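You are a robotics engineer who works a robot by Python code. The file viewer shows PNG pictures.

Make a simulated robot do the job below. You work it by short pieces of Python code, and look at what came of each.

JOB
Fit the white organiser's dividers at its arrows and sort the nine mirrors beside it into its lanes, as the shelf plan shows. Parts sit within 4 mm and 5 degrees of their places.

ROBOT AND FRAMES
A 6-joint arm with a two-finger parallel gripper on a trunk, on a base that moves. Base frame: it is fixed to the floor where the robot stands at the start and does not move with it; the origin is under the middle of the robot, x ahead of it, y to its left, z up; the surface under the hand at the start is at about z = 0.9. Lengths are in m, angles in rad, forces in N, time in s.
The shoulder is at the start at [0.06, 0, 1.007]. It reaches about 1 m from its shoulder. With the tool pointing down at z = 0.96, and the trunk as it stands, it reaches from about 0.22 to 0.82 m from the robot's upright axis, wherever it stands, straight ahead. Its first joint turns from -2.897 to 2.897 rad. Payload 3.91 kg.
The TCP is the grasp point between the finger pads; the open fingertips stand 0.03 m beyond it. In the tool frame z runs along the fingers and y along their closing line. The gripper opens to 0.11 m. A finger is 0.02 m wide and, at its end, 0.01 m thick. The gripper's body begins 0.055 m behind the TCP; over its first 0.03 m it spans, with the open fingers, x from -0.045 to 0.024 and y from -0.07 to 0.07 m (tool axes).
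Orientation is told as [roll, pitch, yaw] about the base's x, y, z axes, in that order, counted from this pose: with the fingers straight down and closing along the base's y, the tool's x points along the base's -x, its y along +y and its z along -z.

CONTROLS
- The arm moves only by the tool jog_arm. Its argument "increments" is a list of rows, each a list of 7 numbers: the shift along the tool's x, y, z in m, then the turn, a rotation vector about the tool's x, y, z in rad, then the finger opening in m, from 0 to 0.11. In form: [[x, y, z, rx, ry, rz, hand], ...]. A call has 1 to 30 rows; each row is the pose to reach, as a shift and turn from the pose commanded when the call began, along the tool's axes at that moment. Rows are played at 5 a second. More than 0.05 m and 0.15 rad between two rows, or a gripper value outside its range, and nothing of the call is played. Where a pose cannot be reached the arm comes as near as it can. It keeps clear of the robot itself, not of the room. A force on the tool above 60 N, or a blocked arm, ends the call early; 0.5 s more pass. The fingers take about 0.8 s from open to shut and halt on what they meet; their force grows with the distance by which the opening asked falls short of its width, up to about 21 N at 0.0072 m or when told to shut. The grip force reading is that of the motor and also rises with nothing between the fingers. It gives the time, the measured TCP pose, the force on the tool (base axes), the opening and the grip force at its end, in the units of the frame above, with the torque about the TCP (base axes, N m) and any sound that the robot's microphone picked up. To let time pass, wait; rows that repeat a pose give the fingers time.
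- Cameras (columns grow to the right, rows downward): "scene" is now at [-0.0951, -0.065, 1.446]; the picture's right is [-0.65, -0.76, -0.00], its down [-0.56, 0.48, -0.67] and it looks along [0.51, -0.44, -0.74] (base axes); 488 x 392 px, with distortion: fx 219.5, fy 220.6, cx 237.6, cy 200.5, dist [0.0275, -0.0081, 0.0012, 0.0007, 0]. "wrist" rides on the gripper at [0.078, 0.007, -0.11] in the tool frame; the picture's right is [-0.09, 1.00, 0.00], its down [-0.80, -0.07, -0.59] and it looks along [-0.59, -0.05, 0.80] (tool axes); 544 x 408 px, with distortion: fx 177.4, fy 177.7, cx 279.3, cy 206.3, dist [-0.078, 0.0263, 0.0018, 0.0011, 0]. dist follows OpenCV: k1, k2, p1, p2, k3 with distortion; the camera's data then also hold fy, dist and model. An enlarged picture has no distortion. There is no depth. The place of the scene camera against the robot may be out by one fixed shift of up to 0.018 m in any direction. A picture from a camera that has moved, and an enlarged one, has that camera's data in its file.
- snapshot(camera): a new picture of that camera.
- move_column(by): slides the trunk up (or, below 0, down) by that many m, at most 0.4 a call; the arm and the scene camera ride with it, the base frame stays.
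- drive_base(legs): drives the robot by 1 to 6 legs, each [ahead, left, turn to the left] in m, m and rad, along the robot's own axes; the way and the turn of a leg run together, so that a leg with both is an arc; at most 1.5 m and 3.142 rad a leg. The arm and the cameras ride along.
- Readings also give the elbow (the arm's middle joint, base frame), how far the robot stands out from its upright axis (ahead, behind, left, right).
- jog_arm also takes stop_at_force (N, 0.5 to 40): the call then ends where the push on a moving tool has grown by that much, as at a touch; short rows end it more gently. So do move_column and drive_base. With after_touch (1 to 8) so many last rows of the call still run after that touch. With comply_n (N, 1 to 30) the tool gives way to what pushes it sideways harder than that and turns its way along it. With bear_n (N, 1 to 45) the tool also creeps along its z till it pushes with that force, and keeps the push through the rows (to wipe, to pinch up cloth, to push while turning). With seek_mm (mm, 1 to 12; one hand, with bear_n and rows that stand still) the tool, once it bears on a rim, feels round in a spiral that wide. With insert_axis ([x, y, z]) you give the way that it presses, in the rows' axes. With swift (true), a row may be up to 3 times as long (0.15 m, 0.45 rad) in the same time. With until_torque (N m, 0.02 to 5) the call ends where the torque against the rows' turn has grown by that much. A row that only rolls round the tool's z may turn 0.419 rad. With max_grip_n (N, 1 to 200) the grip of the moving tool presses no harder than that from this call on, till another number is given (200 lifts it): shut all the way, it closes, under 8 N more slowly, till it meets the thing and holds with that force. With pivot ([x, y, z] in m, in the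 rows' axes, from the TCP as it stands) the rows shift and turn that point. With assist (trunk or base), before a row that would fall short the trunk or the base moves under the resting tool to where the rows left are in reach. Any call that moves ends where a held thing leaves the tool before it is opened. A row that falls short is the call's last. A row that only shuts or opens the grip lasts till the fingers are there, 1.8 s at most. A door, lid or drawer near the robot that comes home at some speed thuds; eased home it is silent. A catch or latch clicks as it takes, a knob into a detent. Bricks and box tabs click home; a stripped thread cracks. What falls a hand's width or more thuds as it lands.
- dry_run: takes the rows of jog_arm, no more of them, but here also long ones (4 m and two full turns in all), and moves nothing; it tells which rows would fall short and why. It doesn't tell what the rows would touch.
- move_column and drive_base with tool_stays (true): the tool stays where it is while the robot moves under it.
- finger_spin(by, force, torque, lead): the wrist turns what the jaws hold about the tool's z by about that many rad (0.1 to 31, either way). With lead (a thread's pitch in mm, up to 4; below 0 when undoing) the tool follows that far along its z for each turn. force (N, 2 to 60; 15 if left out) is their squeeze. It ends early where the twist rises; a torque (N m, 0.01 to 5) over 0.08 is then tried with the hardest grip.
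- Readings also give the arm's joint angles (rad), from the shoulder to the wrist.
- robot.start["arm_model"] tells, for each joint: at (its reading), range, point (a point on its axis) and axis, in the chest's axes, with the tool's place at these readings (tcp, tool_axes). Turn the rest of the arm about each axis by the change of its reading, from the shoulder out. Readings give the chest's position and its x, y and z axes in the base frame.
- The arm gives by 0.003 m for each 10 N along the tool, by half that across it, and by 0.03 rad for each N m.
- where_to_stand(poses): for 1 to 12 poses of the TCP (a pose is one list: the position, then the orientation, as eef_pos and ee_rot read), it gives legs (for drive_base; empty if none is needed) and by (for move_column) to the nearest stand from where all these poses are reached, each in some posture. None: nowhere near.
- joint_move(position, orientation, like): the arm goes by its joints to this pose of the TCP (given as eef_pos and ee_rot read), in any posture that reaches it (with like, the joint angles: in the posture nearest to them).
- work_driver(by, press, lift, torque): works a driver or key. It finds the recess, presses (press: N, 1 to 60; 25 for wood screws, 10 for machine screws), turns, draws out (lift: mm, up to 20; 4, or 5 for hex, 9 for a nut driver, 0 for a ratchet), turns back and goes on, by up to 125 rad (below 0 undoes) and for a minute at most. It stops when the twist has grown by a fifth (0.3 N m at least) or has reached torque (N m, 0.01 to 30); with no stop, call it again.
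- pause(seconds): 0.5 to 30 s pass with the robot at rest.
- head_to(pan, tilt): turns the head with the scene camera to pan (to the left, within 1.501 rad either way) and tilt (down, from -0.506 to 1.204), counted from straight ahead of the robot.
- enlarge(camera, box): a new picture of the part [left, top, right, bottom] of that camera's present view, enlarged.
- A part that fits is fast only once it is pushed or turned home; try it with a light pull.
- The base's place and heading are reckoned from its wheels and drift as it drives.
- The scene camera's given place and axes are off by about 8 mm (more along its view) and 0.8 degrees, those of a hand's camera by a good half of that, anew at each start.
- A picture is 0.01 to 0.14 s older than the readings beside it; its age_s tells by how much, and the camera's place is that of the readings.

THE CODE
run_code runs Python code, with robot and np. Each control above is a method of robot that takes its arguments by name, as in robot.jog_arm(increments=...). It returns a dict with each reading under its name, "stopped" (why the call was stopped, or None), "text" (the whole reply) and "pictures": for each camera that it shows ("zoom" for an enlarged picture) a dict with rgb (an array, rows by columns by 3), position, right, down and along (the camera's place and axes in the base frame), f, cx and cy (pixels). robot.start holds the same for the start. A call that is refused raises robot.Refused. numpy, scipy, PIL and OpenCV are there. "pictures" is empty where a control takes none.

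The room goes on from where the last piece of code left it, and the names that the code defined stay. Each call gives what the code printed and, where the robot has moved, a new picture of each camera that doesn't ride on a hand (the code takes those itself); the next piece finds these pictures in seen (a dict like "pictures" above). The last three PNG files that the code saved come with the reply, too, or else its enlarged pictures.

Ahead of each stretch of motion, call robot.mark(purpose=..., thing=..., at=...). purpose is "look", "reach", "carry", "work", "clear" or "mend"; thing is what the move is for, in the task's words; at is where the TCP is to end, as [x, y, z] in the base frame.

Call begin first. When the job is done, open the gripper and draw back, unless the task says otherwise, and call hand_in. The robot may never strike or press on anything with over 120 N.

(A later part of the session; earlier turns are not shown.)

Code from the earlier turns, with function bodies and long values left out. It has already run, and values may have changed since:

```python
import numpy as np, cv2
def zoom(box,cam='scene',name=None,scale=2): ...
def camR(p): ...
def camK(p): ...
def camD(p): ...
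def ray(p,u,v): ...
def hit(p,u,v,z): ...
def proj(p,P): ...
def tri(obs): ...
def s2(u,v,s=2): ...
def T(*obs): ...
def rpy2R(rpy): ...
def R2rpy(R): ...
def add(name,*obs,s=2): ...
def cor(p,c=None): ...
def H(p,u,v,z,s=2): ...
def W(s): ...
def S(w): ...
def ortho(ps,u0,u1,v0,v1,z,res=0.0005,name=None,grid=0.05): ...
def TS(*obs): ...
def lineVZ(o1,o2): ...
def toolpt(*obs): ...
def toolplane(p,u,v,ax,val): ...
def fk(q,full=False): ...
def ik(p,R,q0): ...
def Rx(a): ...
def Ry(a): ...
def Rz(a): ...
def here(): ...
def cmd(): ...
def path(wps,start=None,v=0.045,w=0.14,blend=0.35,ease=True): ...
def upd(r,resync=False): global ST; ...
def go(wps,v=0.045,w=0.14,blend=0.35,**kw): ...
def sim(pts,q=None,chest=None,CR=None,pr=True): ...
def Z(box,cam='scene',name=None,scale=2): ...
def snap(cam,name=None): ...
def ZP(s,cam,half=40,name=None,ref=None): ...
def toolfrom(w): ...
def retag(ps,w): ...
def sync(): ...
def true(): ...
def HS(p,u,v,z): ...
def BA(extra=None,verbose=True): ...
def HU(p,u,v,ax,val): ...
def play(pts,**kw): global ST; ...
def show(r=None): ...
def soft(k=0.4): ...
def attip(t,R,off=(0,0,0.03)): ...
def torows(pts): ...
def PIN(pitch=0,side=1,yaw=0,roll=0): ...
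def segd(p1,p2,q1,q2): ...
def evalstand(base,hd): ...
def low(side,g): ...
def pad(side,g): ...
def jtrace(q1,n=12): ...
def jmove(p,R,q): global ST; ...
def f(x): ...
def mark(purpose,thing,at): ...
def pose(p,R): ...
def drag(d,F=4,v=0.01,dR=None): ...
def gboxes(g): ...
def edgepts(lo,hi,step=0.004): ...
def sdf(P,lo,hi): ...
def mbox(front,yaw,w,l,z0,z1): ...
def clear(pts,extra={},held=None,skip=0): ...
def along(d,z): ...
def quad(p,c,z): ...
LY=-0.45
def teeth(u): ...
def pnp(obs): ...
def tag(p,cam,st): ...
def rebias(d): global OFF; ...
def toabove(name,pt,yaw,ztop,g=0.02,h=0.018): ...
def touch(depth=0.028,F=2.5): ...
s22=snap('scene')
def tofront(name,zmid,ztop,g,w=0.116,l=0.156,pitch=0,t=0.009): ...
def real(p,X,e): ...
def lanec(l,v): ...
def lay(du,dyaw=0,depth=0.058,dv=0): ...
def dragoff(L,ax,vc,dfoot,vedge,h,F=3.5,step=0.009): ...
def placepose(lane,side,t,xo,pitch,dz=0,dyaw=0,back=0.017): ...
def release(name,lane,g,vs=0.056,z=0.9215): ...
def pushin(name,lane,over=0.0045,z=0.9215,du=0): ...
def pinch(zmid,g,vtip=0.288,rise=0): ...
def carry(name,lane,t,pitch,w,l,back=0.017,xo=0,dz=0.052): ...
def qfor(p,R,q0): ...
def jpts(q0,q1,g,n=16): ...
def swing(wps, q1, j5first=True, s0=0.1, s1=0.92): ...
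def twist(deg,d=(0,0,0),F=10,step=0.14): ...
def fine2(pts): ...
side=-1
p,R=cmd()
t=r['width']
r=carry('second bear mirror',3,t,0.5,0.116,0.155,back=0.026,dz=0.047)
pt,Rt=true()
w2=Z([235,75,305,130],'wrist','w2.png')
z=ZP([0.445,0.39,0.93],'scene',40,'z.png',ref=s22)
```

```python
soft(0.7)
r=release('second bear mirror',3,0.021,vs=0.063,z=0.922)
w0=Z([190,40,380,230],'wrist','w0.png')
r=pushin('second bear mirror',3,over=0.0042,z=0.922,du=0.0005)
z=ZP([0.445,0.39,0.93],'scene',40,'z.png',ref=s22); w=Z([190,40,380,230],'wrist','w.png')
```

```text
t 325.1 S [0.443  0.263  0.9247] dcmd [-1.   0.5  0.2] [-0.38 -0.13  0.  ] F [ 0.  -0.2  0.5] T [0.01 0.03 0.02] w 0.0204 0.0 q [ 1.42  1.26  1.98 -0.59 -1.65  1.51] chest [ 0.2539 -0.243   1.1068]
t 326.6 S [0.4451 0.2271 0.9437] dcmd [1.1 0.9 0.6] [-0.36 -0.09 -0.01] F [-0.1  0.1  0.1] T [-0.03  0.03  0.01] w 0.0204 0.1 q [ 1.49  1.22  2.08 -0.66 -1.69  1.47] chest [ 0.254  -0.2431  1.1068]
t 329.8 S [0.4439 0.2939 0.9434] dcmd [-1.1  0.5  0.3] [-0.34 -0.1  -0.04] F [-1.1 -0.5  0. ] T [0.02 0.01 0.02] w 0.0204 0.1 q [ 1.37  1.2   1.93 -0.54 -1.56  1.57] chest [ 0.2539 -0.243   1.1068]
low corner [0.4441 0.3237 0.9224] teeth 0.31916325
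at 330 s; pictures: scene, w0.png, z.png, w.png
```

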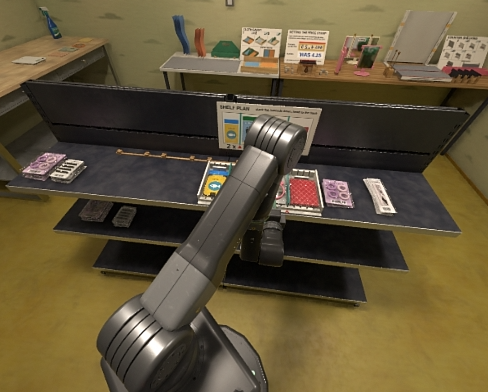

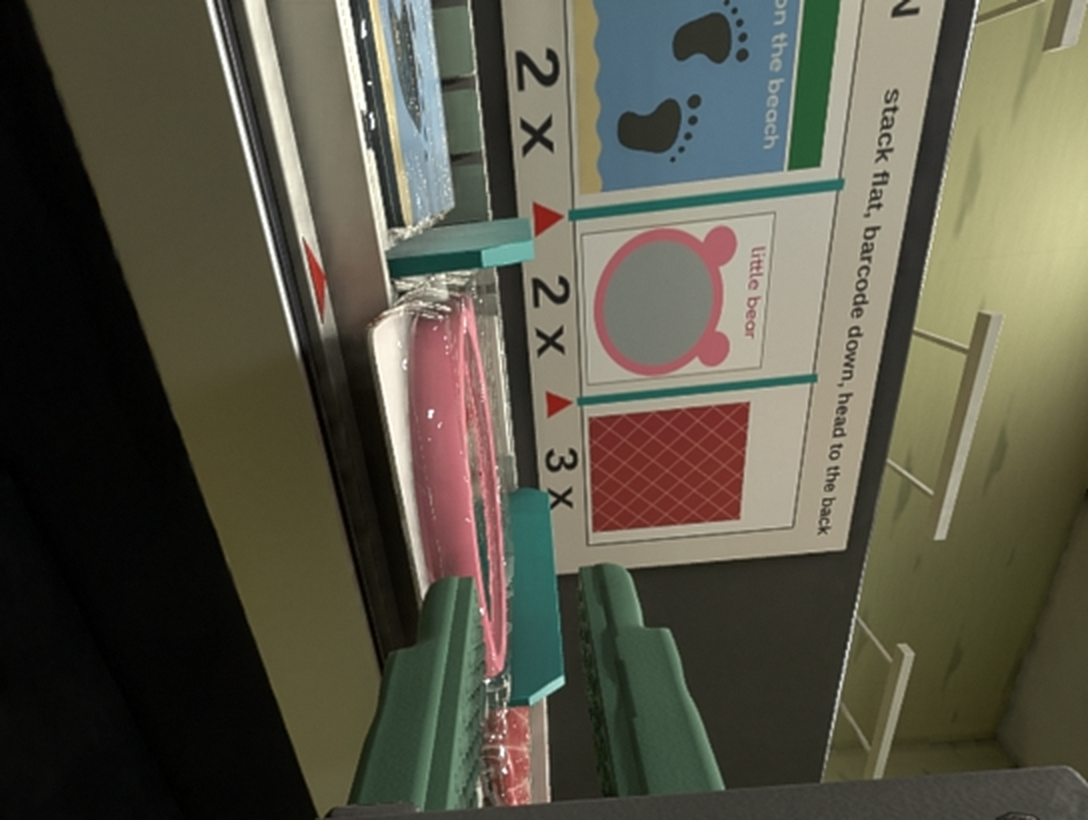

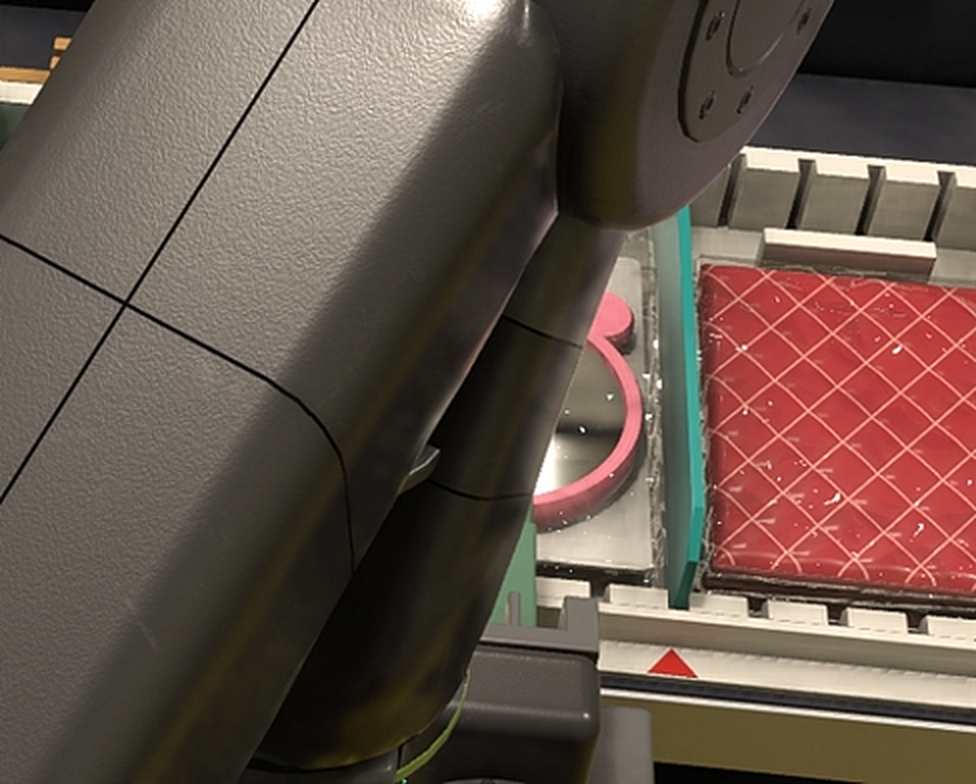

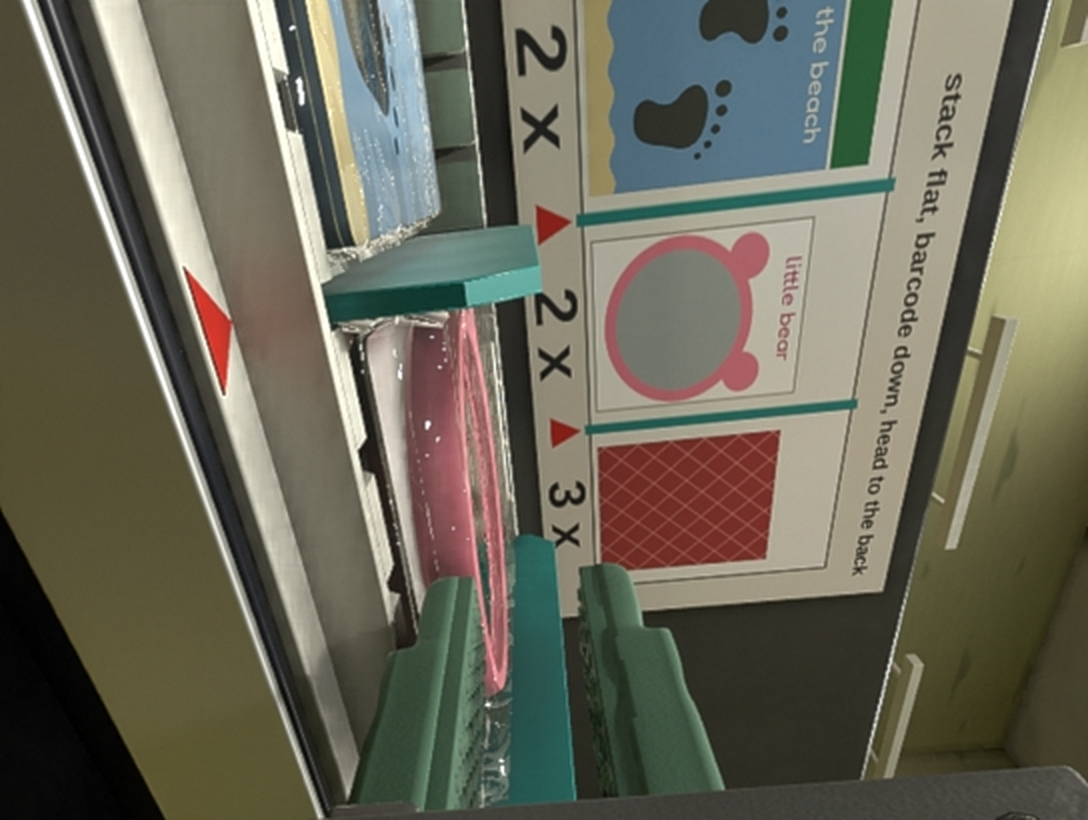

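```python
a,b=HS(z,655,571,0.920),HS(z,640,258,0.920); print(a,b,a[0]-0.0553-lanec(3,a[1]),b[0]-0.0553-lanec(3,b[1]),teeth(a[0]))
print('teeth',HS(z,612,586,0.918),HS(z,666,591,0.918))
z3=ZP([0.49,0.335,0.92],'scene',14,'z3.png',ref=s22)
```

```text
[0.5007 0.3243 0.92  ] [0.5007 0.4748 0.92  ] -0.0001587078636681727 -0.0014391555972019798 0.31869389916129887
teeth [0.4871 0.3179 0.918 ] [0.5044 0.318  0.918 ]
at 330 s; pictures: z3.png
```

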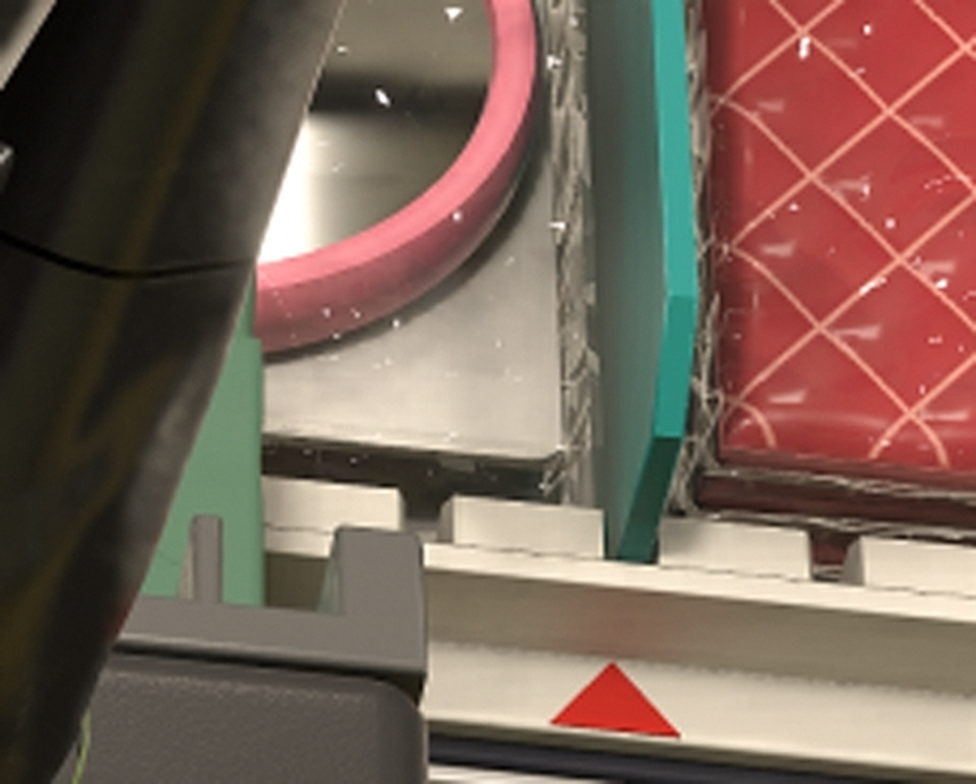

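```python
p,R=cmd(); pe=np.array([0.12,0.20,1.02]); Re=PIN(10,side,0)
pts=path([(p+[0,-0.035,0.006],R,0.021,0.6),(p+[-0.05,-0.08,0.05],R,0.04),(pe,Re,0.10)])
sim(pts); c_=clear(pts,skip=1); assert c_>0.003
mark('clear','draw back from the organiser',pe)
r=play(pts)
z=ZP([0.39,0.42,0.93],'scene',78,'z.png',ref=s22); za=ZP([0.26,0.40,0.92],'scene',40,'za.png',ref=s22); zb=ZP([0.51,0.40,0.92],'scene',40,'zb.png',ref=s22)
```

```text
n 11 min [ 0.17  0.89  1.95 -0.57 -1.79  1.48  0.  ] max [ 1.4   1.21  2.35  0.65 -1.4   1.64  0.  ] step [0.2  0.07 0.11 0.2  0.13 0.06 0.  ]
clear {}
t 333.1 S [0.1206 0.1997 1.0192] dcmd [ 0.6 -0.3 -0.8] [ 0.02 -0.1  -0.06] F [ 0.1 -0.1 -0.7] T [-0.02  0.04  0.  ] w 0.1002 0.0 q [ 0.18  0.9   2.27  0.64 -1.42  1.59] chest [ 0.252  -0.2443  1.1065]
at 333 s; pictures: scene, z.png, za.png, zb.png
```

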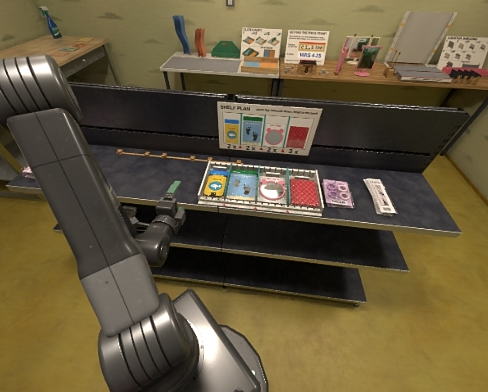

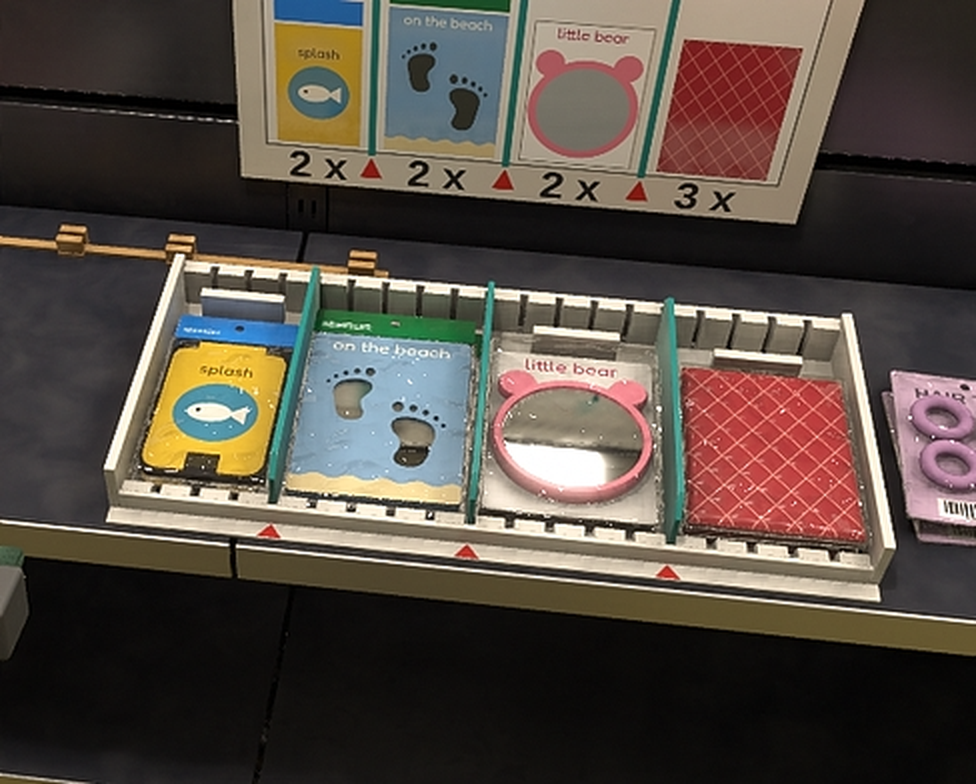

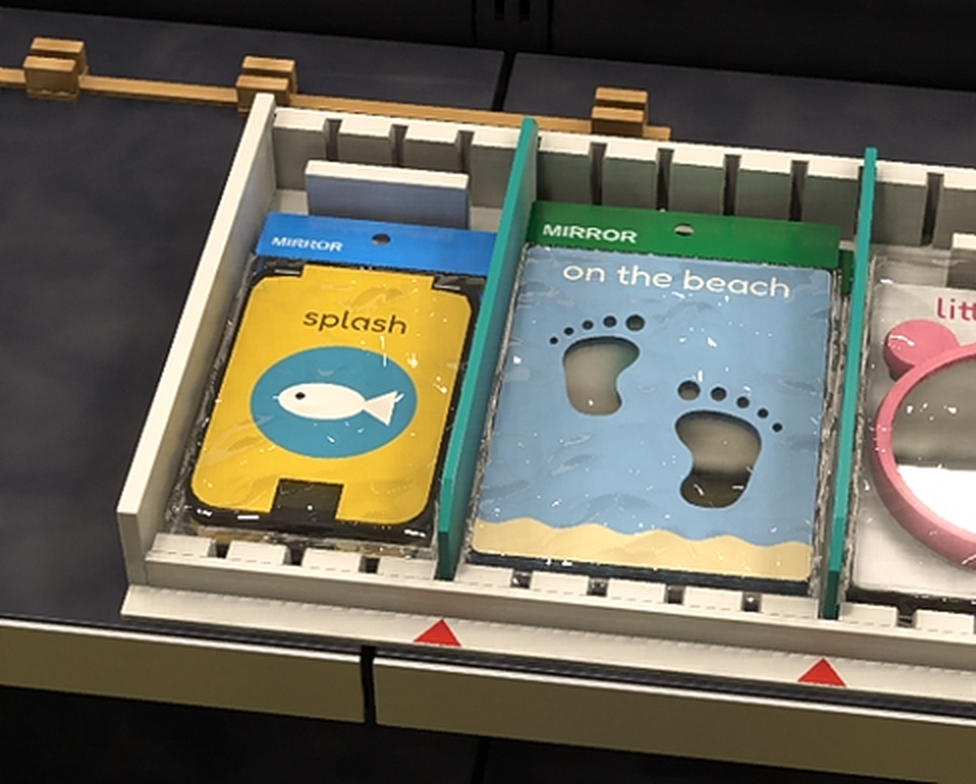

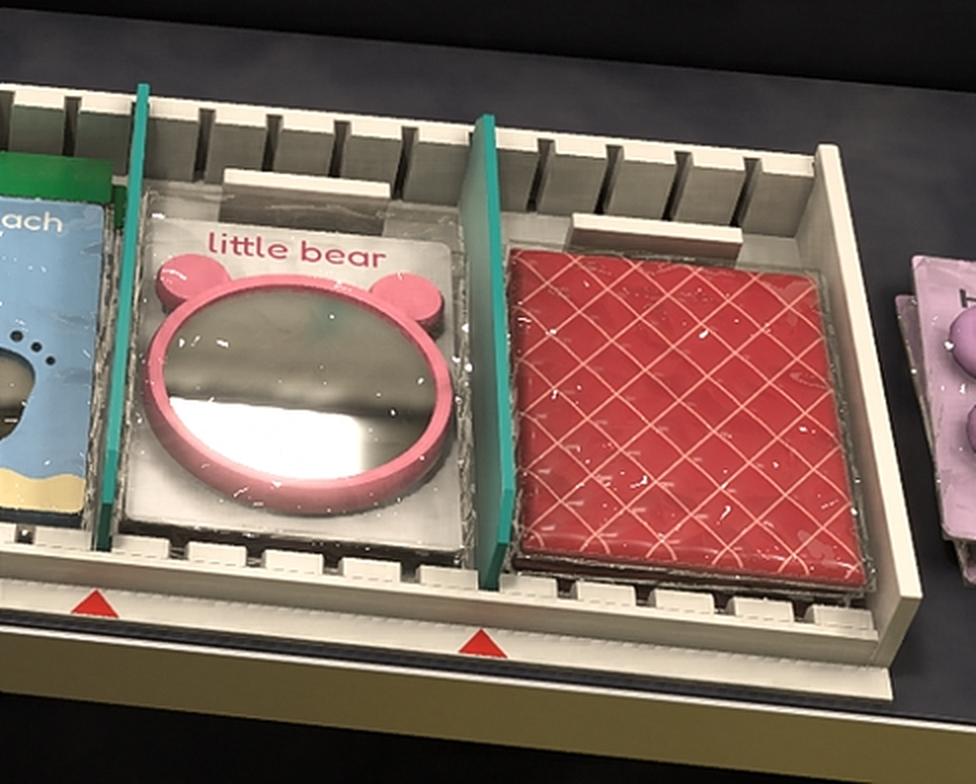

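```python
def rep(nm,p,cs,zz,l):
    P=np.array([HS(p,*uv,zz) for uv in cs]); f=(P[0]+P[1])/2; b=(P[2]+P[3])/2; c=P.mean(0)
    print(nm,'lat mm',round((c[0]-lanec(l,c[1]))*1000,1),'gap mm',round((f[1]-teeth(f[0]))*1000,1),'yaw',round(-np.degrees(np.arctan2(b[0]-f[0],b[1]-f[1]))-LY,1),'w',np.linalg.norm(P[1]-P[0]).round(4),'l',np.linalg.norm(b-f).round(4))
rep('beach',za,[(470,550),(809,583),(831,269),(529,245)],0.9215,2)
rep('bear',zb,[(123,518),(461,552),(450,242),(152,216)],0.920,3)
rep('red',zb,[(517,551),(866,586),(817,276),(512,249)],0.926,4)
print('splash hole',HS(za,381,239,0.925),'hinge',HS(za,304,516,0.93),lanec(1,0.45),lanec(1,0.33))
print('div',HS(za,528,119,.9518),HS(za,445,470,.9518),HS(za,870,149,.9518),HS(za,838,515,.9518),HS(zb,489,116,.9518),HS(zb,509,488,.9518))
zp=ZP([0.39,0.617,1.05],'scene',62,'zp.png',ref=s22); z1=ZP([0.21,0.40,0.92],'scene',24,'z1.png',ref=s22); w=snap('wrist','w.png')
```

```text
beach lat mm -1.1 gap mm 3.2 yaw 0.7 w 0.1111 l 0.1535
bear lat mm -0.8 gap mm 5.3 yaw -0.4 w 0.1101 l 0.1505
red lat mm 1.5 gap mm 2.9 yaw -1.1 w 0.1108 l 0.1464
splash hole [0.2113 0.4683 0.925 ] hinge [0.2103 0.3238 0.93  ] 0.208907 0.20792300000000002
div [0.2596 0.5106 0.9518] [0.2564 0.3294 0.9518] [0.3846 0.5102 0.9518] [0.3827 0.3258 0.9518] [0.5102 0.5092 0.9518] [0.5086 0.3244 0.9518]
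at 333 s; pictures: zp.png, z1.png, w.png
```

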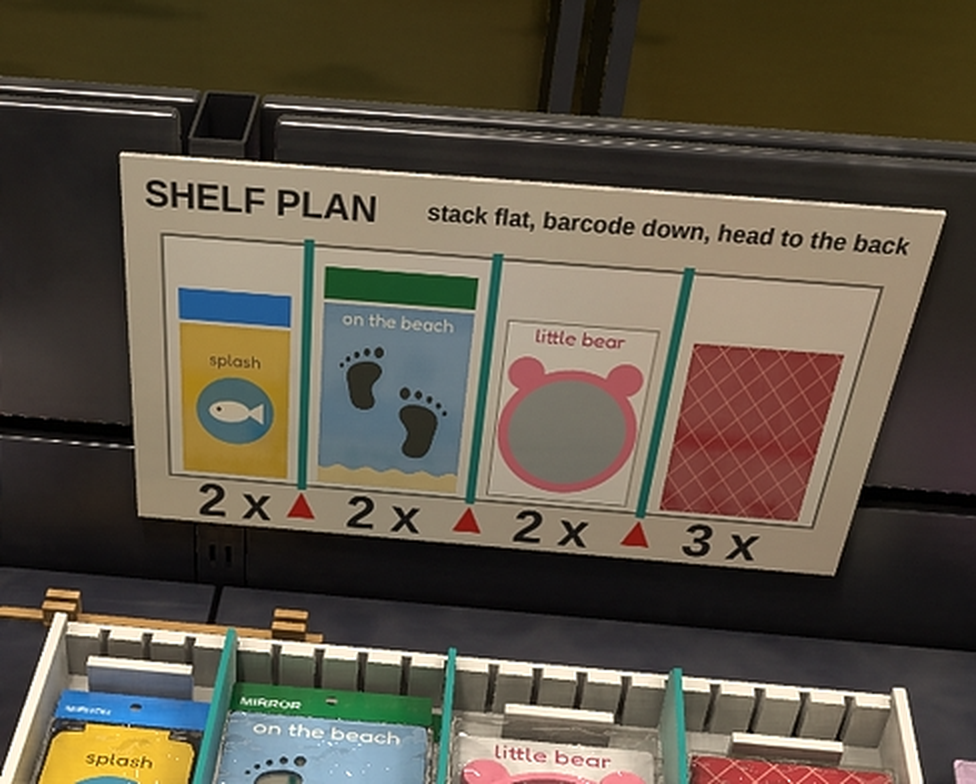

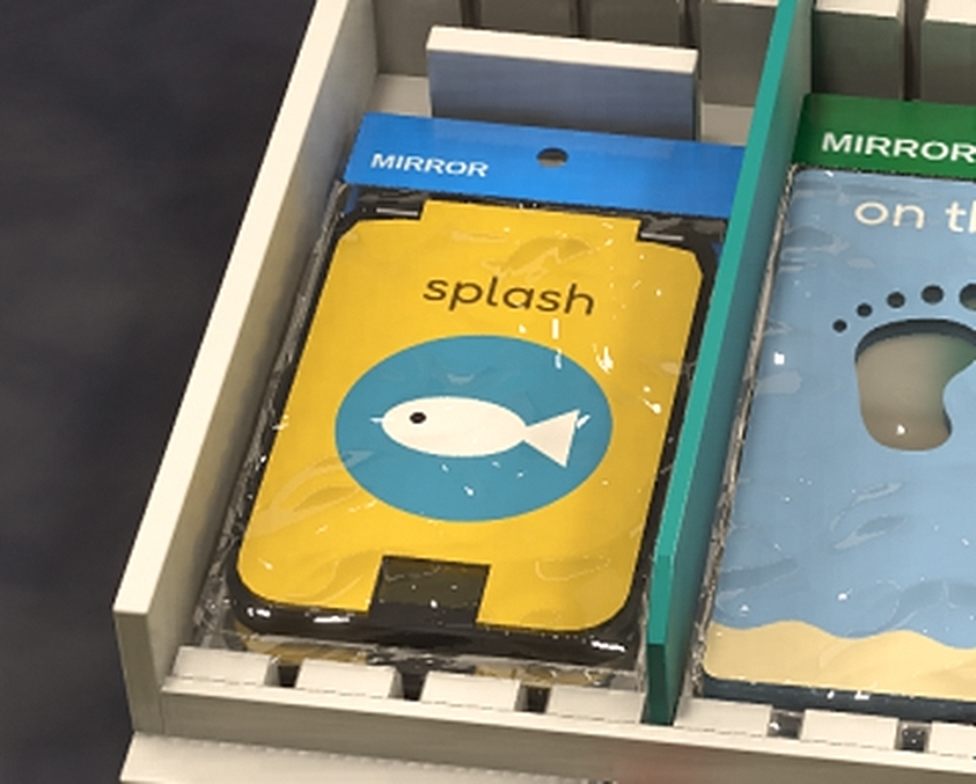

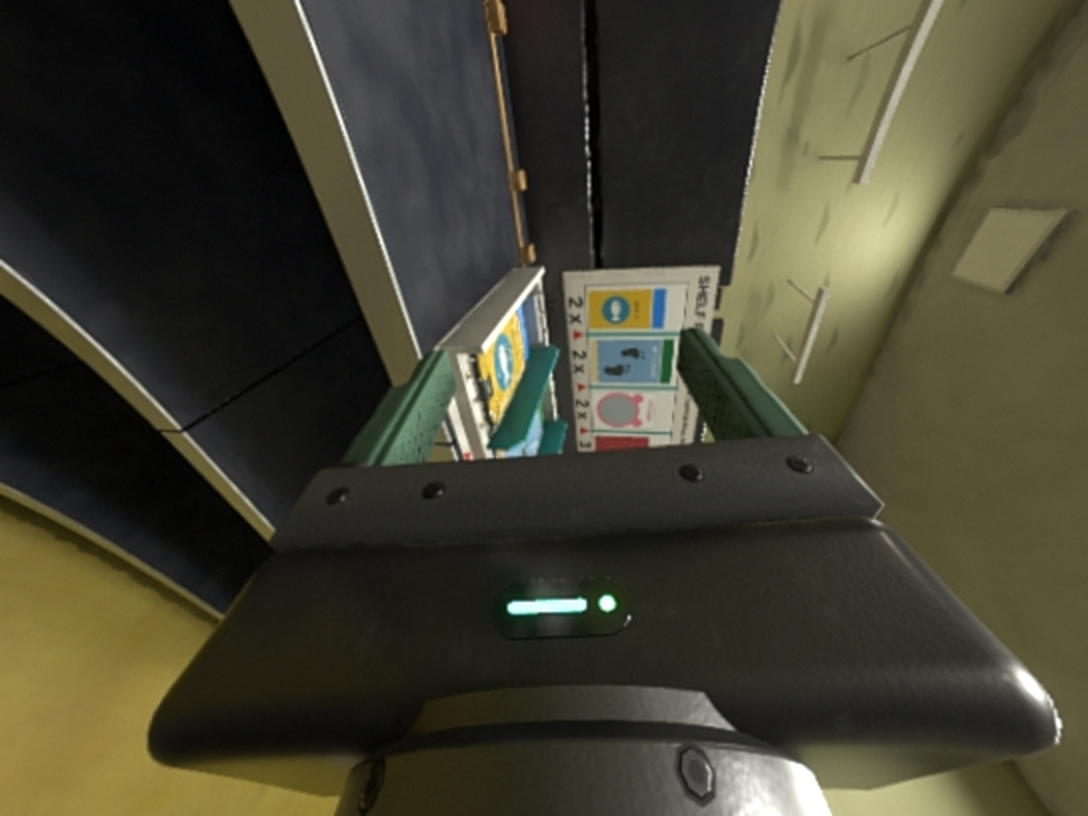

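Request:
hand_in()

```text
Handed in.
```

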